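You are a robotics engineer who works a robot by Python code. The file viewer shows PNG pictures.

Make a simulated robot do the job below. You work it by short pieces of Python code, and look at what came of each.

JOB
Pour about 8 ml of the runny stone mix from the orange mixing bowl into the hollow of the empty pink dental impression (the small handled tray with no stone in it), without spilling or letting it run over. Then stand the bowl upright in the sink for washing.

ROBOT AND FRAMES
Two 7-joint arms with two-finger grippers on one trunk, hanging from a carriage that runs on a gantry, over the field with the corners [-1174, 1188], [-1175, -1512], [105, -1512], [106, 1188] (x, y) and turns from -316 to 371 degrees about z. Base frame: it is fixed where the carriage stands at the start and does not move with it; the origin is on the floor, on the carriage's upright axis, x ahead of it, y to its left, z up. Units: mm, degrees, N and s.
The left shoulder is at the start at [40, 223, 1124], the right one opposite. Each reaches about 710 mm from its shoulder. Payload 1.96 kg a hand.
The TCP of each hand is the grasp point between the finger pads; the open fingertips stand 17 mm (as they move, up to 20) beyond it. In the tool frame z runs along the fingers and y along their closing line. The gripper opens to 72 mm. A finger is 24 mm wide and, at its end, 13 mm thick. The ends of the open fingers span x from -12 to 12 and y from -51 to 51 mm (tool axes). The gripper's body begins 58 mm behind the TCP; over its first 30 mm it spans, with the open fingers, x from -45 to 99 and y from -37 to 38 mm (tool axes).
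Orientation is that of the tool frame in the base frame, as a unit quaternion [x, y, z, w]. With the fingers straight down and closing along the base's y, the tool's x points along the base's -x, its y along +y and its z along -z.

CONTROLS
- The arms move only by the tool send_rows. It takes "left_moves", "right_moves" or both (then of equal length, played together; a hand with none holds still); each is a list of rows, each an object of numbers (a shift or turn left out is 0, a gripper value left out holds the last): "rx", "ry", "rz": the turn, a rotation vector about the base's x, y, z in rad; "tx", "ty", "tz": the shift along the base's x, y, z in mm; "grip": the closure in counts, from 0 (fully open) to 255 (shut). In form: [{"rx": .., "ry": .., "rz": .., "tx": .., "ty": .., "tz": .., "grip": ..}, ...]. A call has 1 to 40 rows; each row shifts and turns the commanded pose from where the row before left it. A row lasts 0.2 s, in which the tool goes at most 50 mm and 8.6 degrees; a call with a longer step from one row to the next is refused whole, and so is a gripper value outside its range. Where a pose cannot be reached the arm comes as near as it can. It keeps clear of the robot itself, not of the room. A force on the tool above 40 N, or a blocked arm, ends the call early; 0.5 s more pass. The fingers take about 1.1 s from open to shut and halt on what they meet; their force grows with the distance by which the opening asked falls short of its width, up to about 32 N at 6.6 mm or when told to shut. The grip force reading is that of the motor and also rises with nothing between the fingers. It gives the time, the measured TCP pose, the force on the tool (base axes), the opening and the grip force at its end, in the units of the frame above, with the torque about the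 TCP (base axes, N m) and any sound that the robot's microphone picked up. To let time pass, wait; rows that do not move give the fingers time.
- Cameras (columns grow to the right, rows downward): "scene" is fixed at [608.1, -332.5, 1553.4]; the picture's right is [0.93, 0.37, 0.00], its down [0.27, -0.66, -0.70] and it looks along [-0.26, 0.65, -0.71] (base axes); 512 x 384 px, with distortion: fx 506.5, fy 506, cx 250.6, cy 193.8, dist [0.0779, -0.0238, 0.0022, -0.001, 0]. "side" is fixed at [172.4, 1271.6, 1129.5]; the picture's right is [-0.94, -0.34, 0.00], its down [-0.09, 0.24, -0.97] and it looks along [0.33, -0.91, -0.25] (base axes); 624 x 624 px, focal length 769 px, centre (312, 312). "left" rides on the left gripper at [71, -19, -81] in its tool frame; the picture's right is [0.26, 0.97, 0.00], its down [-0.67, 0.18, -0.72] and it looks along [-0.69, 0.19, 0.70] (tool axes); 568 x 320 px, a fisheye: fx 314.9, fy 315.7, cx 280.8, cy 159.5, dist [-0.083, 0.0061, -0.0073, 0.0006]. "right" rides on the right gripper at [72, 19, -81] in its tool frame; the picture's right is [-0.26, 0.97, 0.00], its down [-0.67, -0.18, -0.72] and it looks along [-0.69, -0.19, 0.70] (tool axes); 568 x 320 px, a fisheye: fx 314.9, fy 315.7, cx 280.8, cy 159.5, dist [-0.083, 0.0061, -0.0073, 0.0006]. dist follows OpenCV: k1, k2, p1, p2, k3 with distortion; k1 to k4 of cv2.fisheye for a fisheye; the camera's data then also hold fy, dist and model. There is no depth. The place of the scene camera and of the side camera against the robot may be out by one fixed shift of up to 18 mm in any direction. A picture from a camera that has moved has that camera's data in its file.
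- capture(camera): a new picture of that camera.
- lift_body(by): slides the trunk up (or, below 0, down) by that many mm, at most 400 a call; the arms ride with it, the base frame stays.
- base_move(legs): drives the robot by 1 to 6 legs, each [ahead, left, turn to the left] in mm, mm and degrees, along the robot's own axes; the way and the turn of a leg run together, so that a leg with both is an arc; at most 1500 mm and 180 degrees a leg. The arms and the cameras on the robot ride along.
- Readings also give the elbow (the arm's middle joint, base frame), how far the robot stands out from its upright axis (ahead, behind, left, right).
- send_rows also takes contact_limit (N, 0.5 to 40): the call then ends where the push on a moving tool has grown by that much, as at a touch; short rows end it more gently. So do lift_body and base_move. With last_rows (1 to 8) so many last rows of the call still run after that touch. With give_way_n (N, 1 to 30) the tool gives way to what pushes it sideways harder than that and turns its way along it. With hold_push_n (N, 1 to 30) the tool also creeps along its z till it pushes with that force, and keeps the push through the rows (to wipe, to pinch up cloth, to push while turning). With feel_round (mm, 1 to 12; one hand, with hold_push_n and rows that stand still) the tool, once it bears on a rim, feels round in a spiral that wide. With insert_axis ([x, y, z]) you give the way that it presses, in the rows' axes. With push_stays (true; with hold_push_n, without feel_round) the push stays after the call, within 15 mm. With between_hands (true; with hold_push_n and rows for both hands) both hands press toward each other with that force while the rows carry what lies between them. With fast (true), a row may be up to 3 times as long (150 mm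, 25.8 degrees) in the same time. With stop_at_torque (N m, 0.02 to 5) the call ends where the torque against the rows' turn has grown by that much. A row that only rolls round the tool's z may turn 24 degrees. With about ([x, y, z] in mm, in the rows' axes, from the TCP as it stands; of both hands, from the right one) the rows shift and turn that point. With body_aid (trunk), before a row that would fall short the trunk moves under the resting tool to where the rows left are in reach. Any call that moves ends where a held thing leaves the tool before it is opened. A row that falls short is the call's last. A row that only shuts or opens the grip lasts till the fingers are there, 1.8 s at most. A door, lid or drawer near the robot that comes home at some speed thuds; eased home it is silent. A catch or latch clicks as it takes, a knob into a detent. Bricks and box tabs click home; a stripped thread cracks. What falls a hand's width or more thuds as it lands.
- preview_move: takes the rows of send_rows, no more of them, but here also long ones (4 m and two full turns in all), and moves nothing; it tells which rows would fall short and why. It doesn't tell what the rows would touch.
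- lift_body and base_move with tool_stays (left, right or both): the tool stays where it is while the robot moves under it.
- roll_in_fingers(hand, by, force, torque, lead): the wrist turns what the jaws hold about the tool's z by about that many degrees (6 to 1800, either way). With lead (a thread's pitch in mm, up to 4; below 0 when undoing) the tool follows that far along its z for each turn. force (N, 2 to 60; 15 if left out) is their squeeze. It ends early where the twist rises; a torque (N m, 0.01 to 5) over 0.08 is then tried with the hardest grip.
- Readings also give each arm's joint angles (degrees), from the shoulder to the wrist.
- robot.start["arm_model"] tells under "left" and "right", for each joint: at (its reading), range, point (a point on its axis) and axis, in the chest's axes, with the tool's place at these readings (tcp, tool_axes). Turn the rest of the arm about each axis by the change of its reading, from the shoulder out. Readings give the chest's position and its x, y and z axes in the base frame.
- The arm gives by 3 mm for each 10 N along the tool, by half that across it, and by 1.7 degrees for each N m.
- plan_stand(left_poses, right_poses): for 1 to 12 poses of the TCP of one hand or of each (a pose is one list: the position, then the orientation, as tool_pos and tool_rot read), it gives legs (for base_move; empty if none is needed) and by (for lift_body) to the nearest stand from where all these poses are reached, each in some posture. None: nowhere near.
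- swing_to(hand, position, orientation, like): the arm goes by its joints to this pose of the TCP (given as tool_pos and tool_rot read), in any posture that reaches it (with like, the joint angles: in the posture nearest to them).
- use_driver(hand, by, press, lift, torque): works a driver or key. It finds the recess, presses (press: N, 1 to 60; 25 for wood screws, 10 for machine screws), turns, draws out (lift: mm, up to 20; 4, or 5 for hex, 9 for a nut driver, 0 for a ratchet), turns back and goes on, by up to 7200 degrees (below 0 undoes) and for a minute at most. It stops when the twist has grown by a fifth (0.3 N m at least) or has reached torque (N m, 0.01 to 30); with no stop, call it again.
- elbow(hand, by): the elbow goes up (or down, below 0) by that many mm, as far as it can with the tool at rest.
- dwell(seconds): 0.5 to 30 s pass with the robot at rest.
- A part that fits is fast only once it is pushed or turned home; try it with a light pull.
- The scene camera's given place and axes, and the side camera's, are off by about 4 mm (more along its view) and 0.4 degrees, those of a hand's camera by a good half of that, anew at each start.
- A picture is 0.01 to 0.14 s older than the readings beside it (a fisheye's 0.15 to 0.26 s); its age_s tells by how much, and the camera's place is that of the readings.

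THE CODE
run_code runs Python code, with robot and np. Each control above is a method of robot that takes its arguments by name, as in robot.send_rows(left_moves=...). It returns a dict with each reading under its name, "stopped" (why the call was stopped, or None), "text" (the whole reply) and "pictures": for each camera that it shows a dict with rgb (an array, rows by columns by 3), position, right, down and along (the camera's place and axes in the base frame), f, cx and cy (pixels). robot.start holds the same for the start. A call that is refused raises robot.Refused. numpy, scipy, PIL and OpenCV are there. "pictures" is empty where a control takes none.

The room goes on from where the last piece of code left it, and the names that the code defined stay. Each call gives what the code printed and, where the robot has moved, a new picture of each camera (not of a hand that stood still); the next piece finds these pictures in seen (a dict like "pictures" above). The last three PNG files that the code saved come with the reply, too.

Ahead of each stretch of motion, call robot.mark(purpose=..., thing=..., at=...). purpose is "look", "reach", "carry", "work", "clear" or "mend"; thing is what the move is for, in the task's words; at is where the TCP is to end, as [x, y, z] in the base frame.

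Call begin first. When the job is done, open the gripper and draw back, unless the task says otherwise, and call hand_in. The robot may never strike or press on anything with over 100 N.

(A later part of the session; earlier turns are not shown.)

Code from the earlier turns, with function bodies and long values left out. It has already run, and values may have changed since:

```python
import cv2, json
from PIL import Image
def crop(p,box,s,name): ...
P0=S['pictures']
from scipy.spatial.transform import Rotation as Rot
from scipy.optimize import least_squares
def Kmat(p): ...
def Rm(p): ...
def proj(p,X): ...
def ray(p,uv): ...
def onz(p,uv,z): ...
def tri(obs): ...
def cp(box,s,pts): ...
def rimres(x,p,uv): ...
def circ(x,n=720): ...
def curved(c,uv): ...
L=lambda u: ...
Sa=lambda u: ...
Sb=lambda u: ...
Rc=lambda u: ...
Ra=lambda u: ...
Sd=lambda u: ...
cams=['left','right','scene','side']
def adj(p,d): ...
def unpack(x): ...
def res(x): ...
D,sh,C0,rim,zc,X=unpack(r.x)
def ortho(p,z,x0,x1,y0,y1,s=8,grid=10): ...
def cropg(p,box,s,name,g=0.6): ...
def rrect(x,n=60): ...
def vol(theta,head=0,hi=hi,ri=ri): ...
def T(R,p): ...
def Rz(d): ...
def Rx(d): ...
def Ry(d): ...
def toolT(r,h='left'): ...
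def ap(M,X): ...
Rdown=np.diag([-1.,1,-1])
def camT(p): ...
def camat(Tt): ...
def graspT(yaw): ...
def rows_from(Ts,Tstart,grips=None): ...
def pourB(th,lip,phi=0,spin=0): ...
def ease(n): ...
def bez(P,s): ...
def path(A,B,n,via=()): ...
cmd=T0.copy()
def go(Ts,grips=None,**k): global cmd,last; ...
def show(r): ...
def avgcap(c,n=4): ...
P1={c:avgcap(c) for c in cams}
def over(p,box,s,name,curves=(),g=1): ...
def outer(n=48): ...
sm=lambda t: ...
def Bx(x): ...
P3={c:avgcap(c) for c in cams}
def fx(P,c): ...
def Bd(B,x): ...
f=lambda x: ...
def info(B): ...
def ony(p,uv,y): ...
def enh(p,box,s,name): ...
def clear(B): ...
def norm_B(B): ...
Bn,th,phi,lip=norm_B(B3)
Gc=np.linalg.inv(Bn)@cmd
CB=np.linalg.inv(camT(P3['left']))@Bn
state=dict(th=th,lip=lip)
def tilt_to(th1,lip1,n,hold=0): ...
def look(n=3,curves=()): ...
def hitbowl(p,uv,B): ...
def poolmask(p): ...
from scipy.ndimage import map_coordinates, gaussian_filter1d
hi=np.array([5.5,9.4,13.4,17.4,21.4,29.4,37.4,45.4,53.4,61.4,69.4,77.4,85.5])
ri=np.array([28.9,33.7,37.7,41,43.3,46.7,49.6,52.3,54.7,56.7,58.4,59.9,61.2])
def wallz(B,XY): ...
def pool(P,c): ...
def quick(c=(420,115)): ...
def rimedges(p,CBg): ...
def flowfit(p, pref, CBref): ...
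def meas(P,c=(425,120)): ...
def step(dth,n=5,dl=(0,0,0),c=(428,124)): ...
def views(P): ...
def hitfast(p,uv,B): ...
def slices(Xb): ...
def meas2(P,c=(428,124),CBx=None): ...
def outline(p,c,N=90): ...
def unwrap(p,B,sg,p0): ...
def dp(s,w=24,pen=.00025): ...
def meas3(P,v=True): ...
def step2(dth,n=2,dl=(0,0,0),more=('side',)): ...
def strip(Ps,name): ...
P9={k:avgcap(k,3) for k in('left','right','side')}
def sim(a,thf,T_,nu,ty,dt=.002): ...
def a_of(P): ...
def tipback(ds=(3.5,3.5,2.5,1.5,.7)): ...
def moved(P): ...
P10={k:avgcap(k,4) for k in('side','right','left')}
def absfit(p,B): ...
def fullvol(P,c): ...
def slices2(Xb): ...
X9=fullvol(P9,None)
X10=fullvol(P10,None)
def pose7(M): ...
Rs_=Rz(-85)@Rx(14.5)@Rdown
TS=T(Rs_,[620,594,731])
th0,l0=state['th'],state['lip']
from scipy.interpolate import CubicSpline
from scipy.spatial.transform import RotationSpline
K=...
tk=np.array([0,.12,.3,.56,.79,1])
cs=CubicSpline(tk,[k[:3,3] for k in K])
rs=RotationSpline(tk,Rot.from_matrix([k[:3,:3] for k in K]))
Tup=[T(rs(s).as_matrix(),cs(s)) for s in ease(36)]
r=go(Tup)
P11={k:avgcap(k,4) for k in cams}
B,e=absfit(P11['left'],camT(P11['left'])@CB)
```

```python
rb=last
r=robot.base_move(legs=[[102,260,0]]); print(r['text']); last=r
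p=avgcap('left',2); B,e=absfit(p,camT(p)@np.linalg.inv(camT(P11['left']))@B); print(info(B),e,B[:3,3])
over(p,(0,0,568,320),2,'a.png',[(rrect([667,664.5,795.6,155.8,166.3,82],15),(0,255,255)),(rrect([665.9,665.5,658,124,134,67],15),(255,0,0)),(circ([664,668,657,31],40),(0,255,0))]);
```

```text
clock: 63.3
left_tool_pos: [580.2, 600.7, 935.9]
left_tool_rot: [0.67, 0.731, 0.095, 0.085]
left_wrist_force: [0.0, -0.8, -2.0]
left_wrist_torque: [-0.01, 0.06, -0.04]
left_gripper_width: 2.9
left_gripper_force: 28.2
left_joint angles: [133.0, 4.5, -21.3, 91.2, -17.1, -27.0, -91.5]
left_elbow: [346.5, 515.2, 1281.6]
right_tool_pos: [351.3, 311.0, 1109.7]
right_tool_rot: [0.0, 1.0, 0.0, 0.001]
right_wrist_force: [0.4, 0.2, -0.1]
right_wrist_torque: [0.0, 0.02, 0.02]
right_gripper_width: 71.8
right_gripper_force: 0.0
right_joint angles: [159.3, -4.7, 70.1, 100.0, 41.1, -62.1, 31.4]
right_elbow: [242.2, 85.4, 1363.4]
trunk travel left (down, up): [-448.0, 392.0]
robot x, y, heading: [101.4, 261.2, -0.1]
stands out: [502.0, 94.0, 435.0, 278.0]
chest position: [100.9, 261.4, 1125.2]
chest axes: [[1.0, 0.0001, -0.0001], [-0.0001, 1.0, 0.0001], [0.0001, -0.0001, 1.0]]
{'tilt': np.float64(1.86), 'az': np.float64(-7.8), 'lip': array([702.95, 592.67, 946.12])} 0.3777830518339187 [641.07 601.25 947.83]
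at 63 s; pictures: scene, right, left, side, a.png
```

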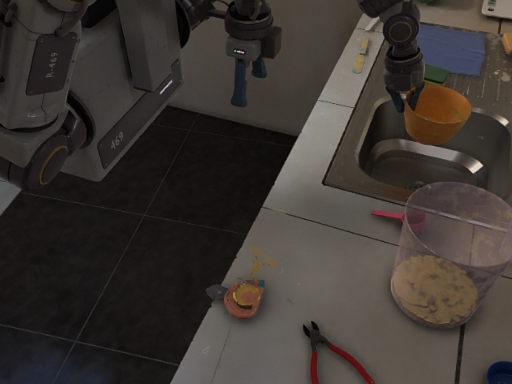

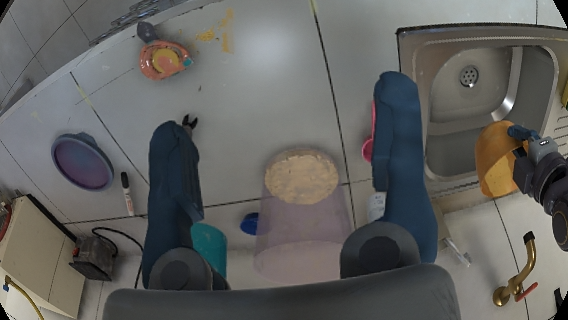

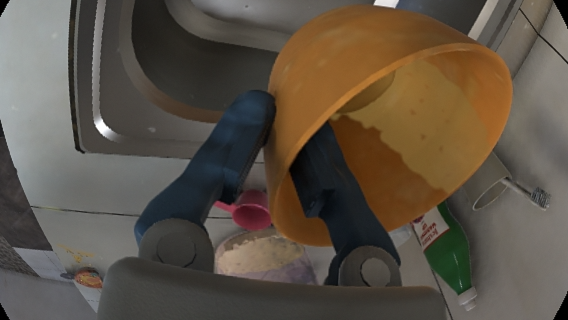

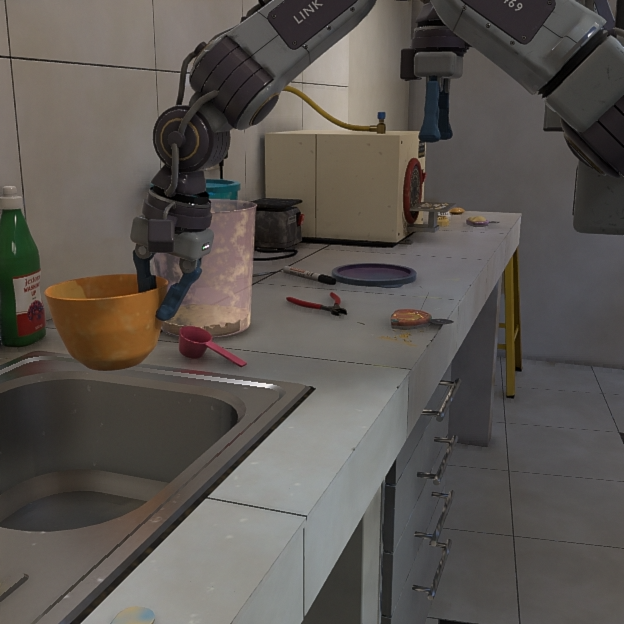

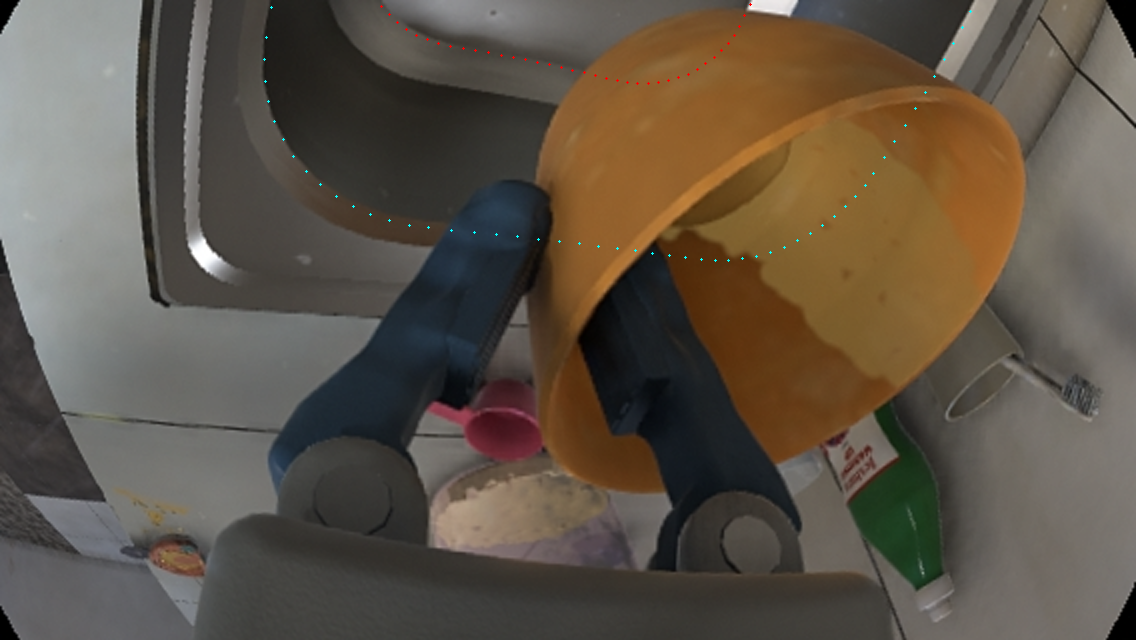

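```python
pr=avgcap('right',3)
over(pr,(400,20,568,320),4,'a.png',[(rrect([667,664.5,795.6,155.8,166.3,82],15),(0,255,255)),(rrect([665.9,665.5,658,124,134,67],15),(255,0,0)),(circ([664,668,657,31],40),(0,255,0)),(circ([682,597,657,28],40),(255,255,0))],g=.7)
print(tri([(pr,np.array([469.5,75.5])),(C0['scene'],cp((325,70),6,(565,705)))]))
print(ony(pr,[(529,236),(500,296)],665))
cmd=cmd.copy(); cmd[:3,3]+=np.array(last['left_tool_pos'])-rb['left_tool_pos']
Gs=np.linalg.inv(B)@cmd
n=B[:3,2]; Rfix=Rot.from_rotvec(np.cross(n,[0,0,1])*.8).as_matrix()
Bt=T(Rfix@B[:3,:3],[680,597,658+85.5]); TS=Bt@Gs; print(TS[:3,3])
TA=TS.copy(); TA[2,3]+=14; TD=TS.copy(); TD[2,3]-=10
Tdn=path(cmd,TA,15,via=[[TA[0,3],TA[1,3],900],[TA[0,3],TA[1,3],850]])
print(robot.preview_move(left_moves=rows_from(Tdn+[TD],cmd))['text'])
```

```text
(array([661.22, 670.44, 654.91]), [array([0.6, 0.6]), array([-0.6,  0.6])])
[[ 756.76  665.   1019.25]
 [ 962.34  665.   1068.66]]
[618.63 597.9  729.34]
every row is in reach
at 63 s; pictures: scene, side, a.png
```

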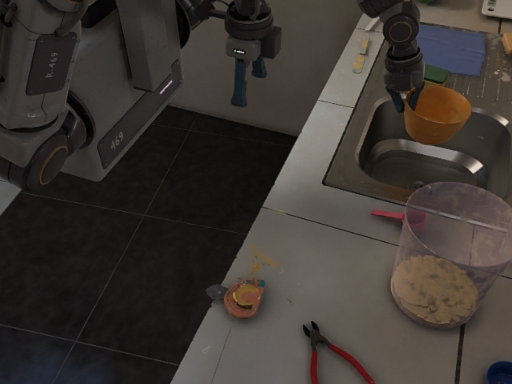

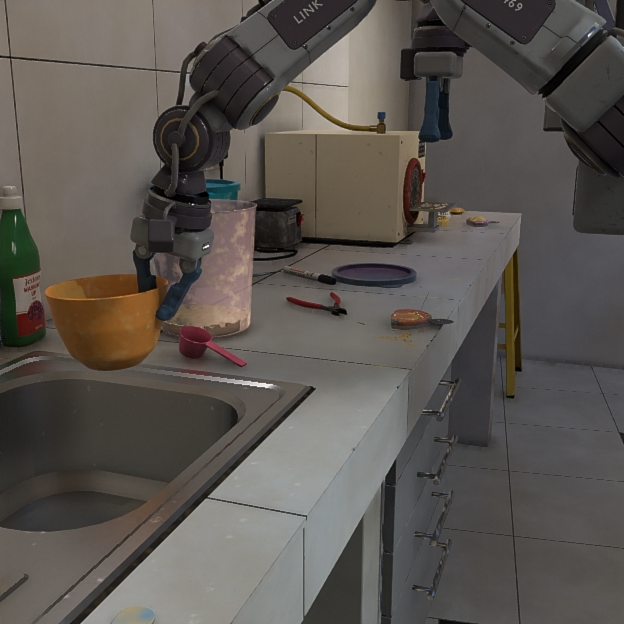

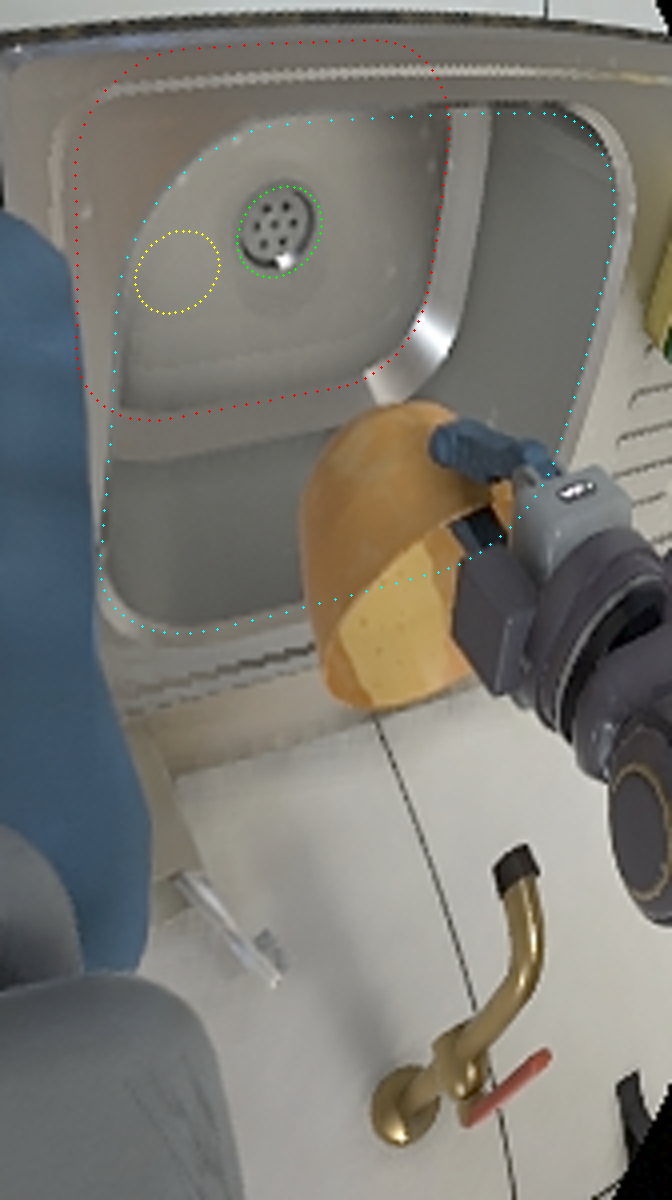

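```python
r=go(Tdn); show(r)
if not r['stopped']:
    Ts=[T(TA[:3,:3],TA[:3,3]-[0,0,1.6*(i+1)]) for i in range(14)]
    r=go(Ts,contact_limit=1.5); show(r); print(r['text'][:200])
p=avgcap('left',2); Bq,e=absfit(p,camT(p)@CB); print(info(Bq),e,Bq[:3,3])
over(p,(255,0,555,265),4,'a.png',[(ap(Bq,circ([0,0,0,63.7],120)),(0,255,255))]);
```

```text
{'stopped': None, 'clock': 66.6, 'left_tool_pos': [619.2, 595.6, 744.5], 'left_tool_rot': [0.669, 0.73, 0.103, 0.095], 'left_wrist_force': [-0.2, 0.3, -0.4], 'left_wrist_torque': [-0.02, 0.07, 0.01], 'left_gripper_width': 2.9, 'left_gripper_force': 28.8, 'left_joint angles': [93.4, 9.3, -13.1, 57.7, -14.4, -18.7, -86.7], 'chest position': [101.1, 261.8, 1125.2]}
{'stopped': "stopped in row 14 (left hand): the force on the tool changed by as much as was asked; the commanded pose now lies on the row's line, as far along as the tool got", 'clock': 70.1, 'left_tool_pos': [619.7, 595.0, 725.1], 'left_tool_rot': [0.669, 0.73, 0.103, 0.095], 'left_wrist_force': [1.0, 0.4, -0.6], 'left_wrist_torque': [-0.01, 0.1, -0.01], 'left_gripper_width': 2.9, 'left_gripper_force': 29.2, 'left_joint angles': [88.9, 9.8, -12.3, 52.9, -14.2, -19.0, -86.2], 'chest position': [101.1, 261.8, 1125.2]}
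clock: 70.1
left_tool_pos: [619.7, 595.0, 725.1]
left_tool_rot: [0.669, 0.73, 0.103, 0.095]
left_wrist_force: [1.0, 0.4, -0.6]
left_wrist_torque: [-0.01, 0.1, -0.01]
left_gripper_width: 2.9
left_gripp
{'tilt': np.float64(0.99), 'az': np.float64(-174.1), 'lip': array([617.23, 590.65, 737.58])} 0.30390120961324885 [679.46 596.41 738.38]
at 70 s; pictures: scene, left, side, a.png
```

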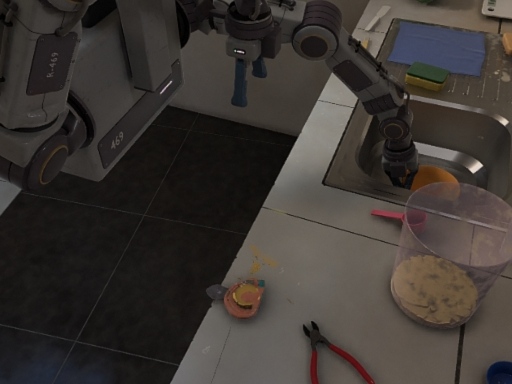

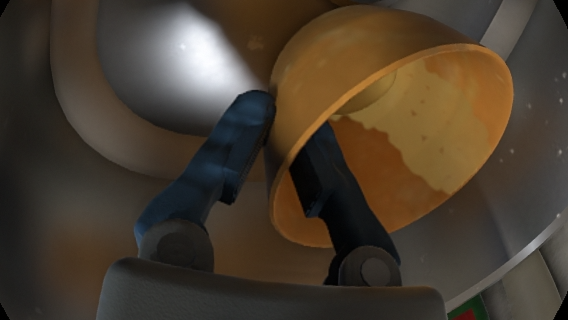

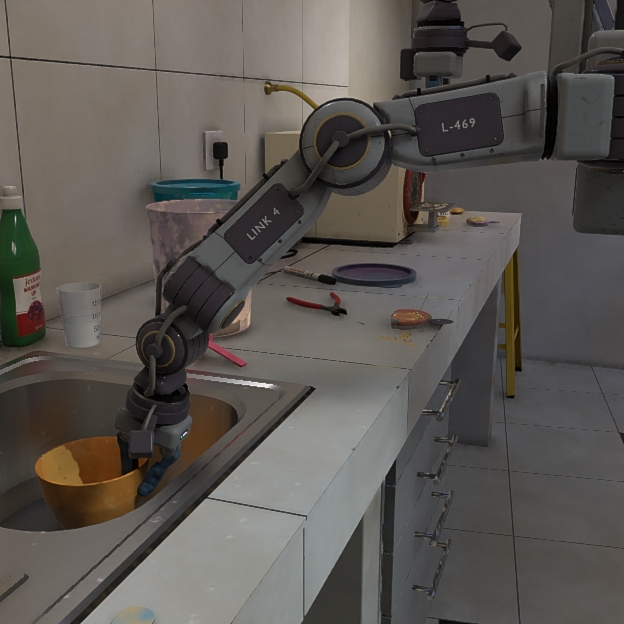

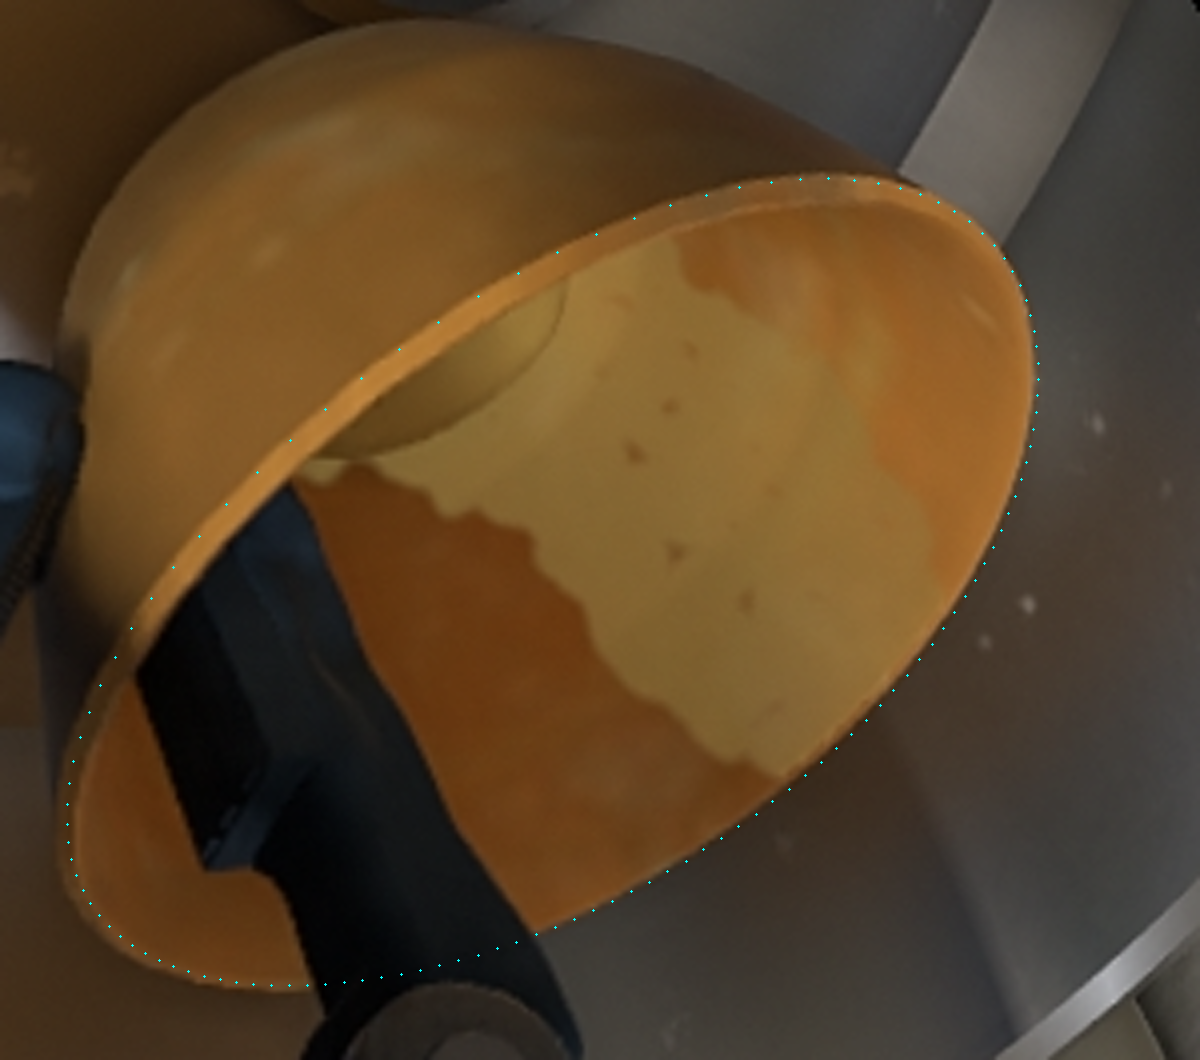

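```python
r=robot.dwell(seconds=0.8); print(r['left_mean force'],r['left_wrist_torque'],r['left_tool_pos'])
```

```text
[0.27, 0.03, -1.32] [-0.01, 0.11, -0.03] [619.8, 595.0, 725.2]
at 71 s; pictures: scene, side
```

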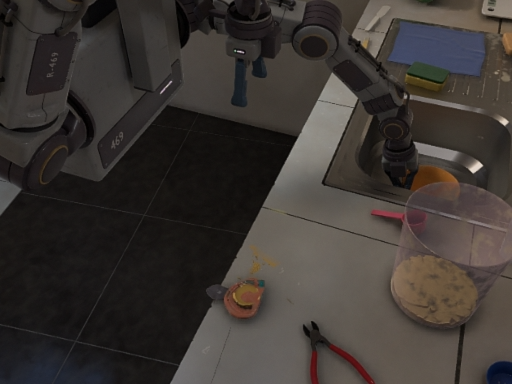

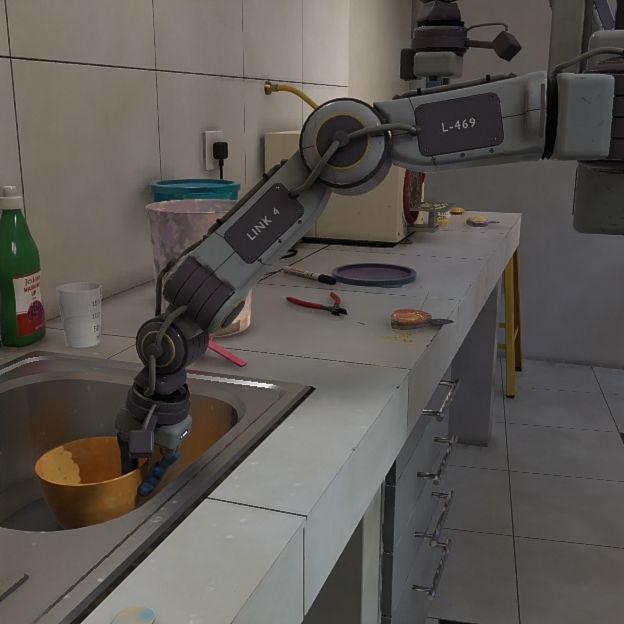

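```python
cmd=toolT(r)
Ts=[T(cmd[:3,:3],cmd[:3,3]-[0,0,d]) for d in (1,2,2.6,2.6,2.6,2.6,2.6)]
r=go(Ts,contact_limit=6); show(r); print(r.get('left_mean force'))
```

```text
{'stopped': None, 'clock': 72.5, 'left_tool_pos': [619.9, 595.8, 722.7], 'left_tool_rot': [0.668, 0.73, 0.104, 0.096], 'left_wrist_force': [-1.3, 0.2, 3.0], 'left_wrist_torque': [0.0, 0.04, -0.01], 'left_gripper_width': 2.9, 'left_gripper_force': 29.1, 'left_joint angles': [88.5, 9.9, -12.2, 52.4, -14.2, -19.0, -86.1], 'chest position': [101.1, 261.9, 1125.3]}
[-1.42, -0.5, 2.4]
at 73 s; pictures: scene, side
```

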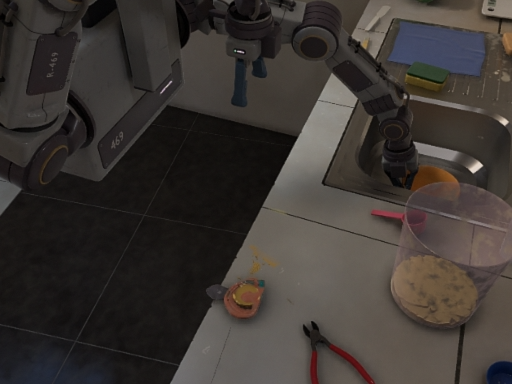

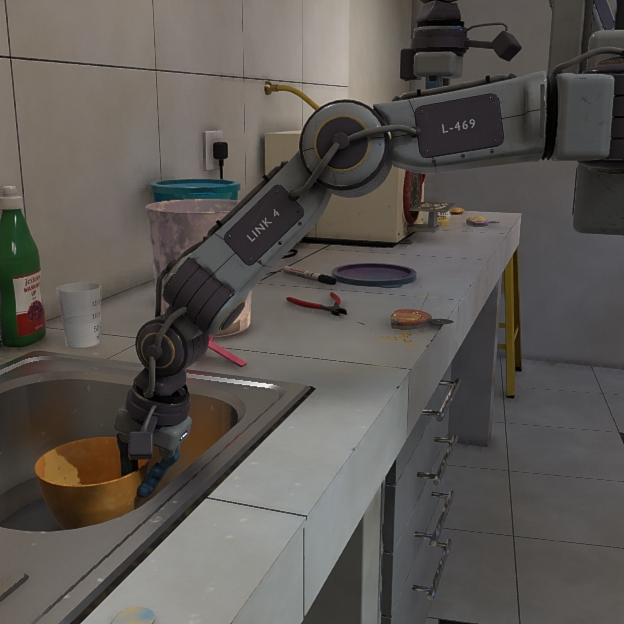

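```python
TE=T(Rz(-85)@Rx(10)@Rdown,[565,592,950])
robot.mark(purpose='clear',thing='orange mixing bowl',at=[565.,592.,950.])
r=go([cmd.copy()],grips=[130]); show(r)
if r['left_gripper_width']>25:
    A=cmd.copy(); n=13
    r=go(path(A,TE,n,via=[A[:3,3]-90*A[:3,2],[590,593,880]]),grips=[130]*4+list(np.linspace(115,0,n-4))); show(r)
PF={k:avgcap(k,3) for k in cams}
over(PF['side'],(0,400,220,560),5,'a.png',g=.7)
d=(np.abs(PF['scene']['rgb'].astype(int)-P0['scene']['rgb'])*3).clip(0,255).astype(np.uint8)
Image.fromarray(d).resize((1024,768)).save('b.png')
over(PF['right'],(120,0,260,100),8,'c.png');
```

```text
{'stopped': None, 'clock': 73.5, 'left_tool_pos': [619.1, 595.8, 721.8], 'left_tool_rot': [0.668, 0.73, 0.104, 0.096], 'left_wrist_force': [-0.4, 0.0, -0.6], 'left_wrist_torque': [0.02, -0.02, 0.02], 'left_gripper_width': 34.6, 'left_gripper_force': 0.1, 'left_joint angles': [88.2, 9.9, -12.2, 52.1, -14.2, -19.0, -86.1], 'chest position': [101.2, 261.9, 1125.2]}
{'stopped': None, 'clock': 76.5, 'left_tool_pos': [565.3, 592.6, 949.1], 'left_tool_rot': [0.672, 0.736, 0.062, 0.061], 'left_wrist_force': [0.0, -0.3, -0.6], 'left_wrist_torque': [0.01, -0.01, 0.02], 'left_gripper_width': 71.6, 'left_gripper_force': 0.1, 'left_joint angles': [135.1, 2.1, -23.3, 92.2, -20.4, -33.0, -88.9], 'chest position': [101.2, 261.9, 1125.2]}
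at 76 s; pictures: scene, left, side, a.png, b.png, c.png
```

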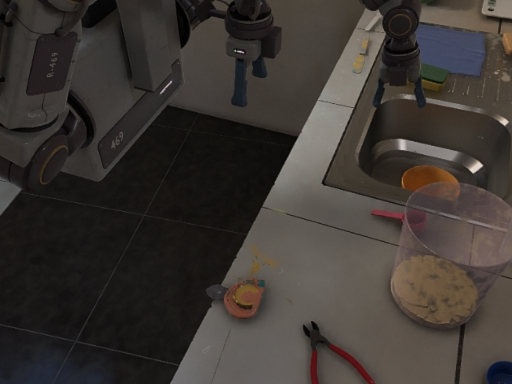

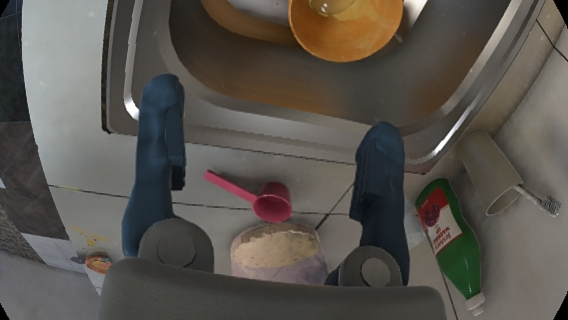

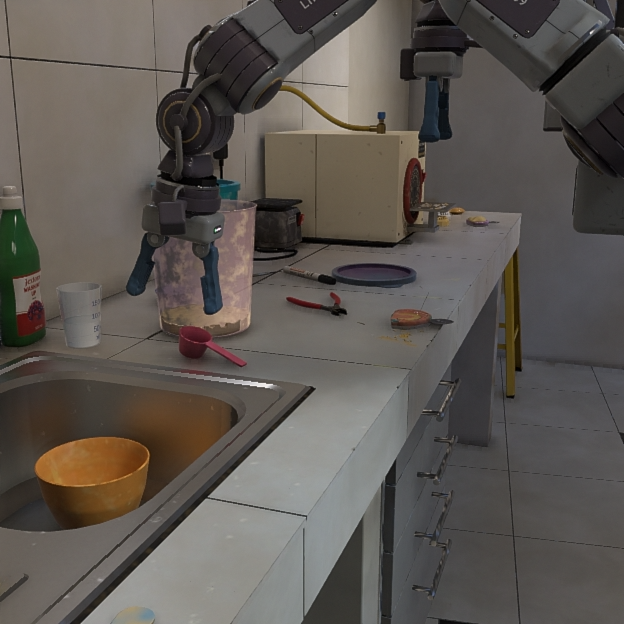

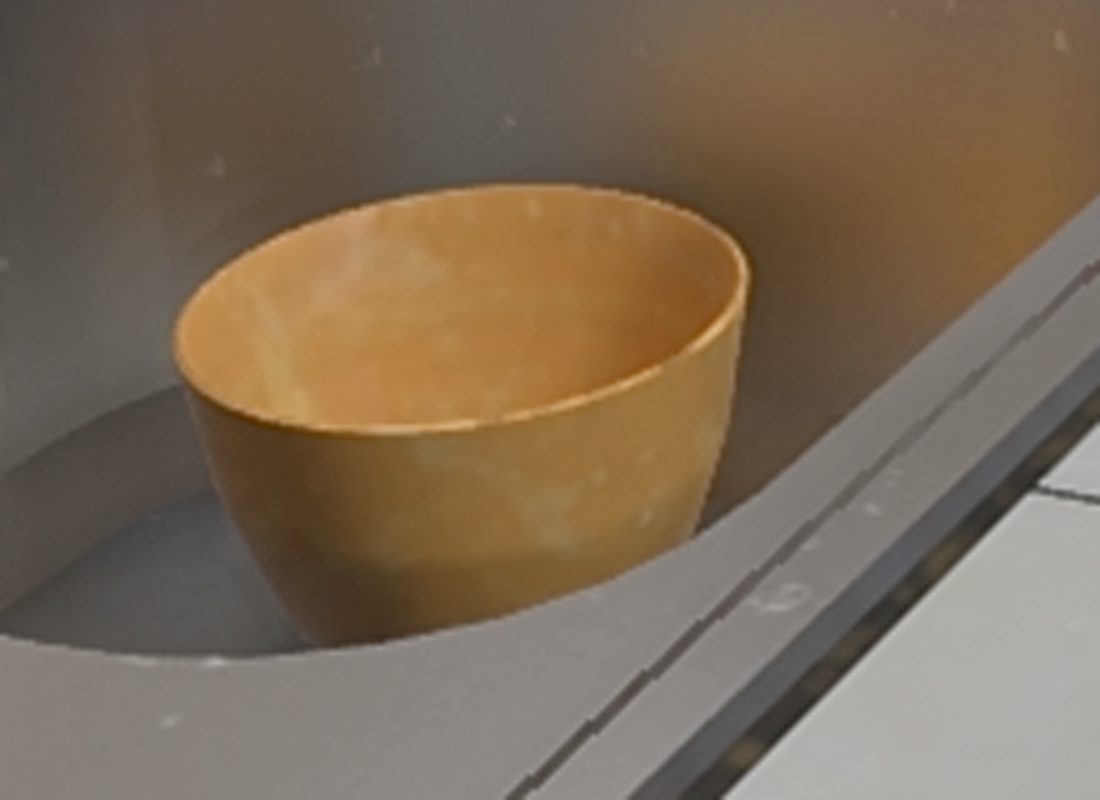

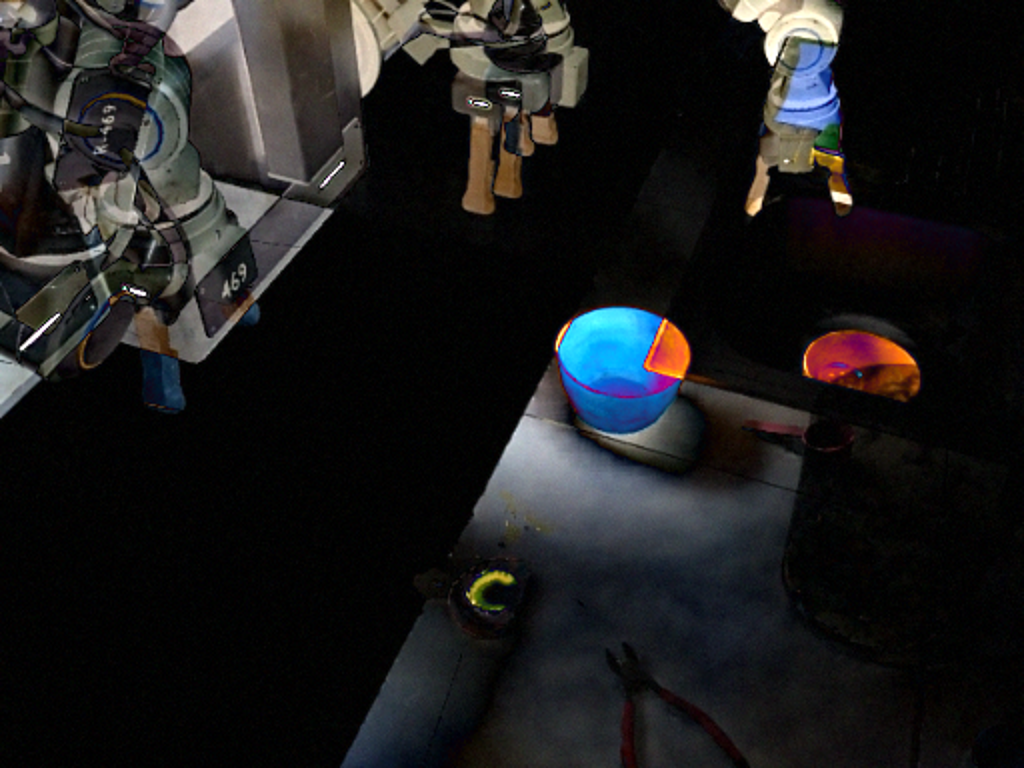

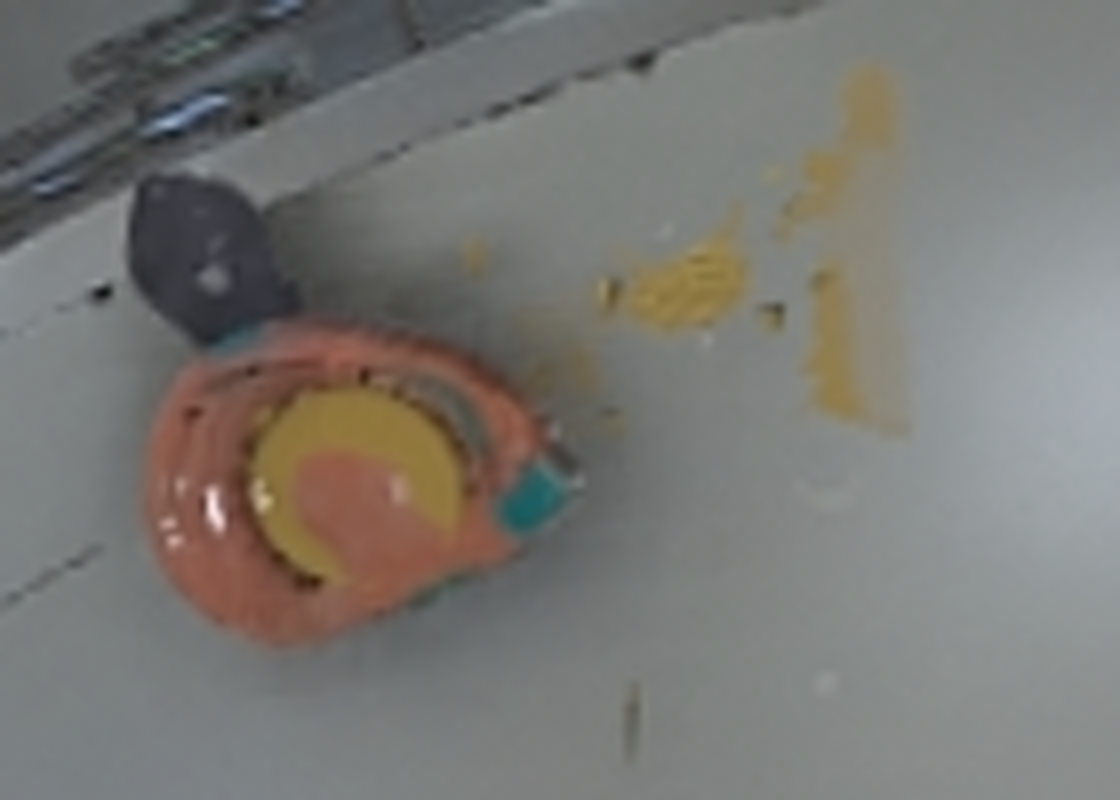

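Request:
hand_in()

```text
Handed in.
```

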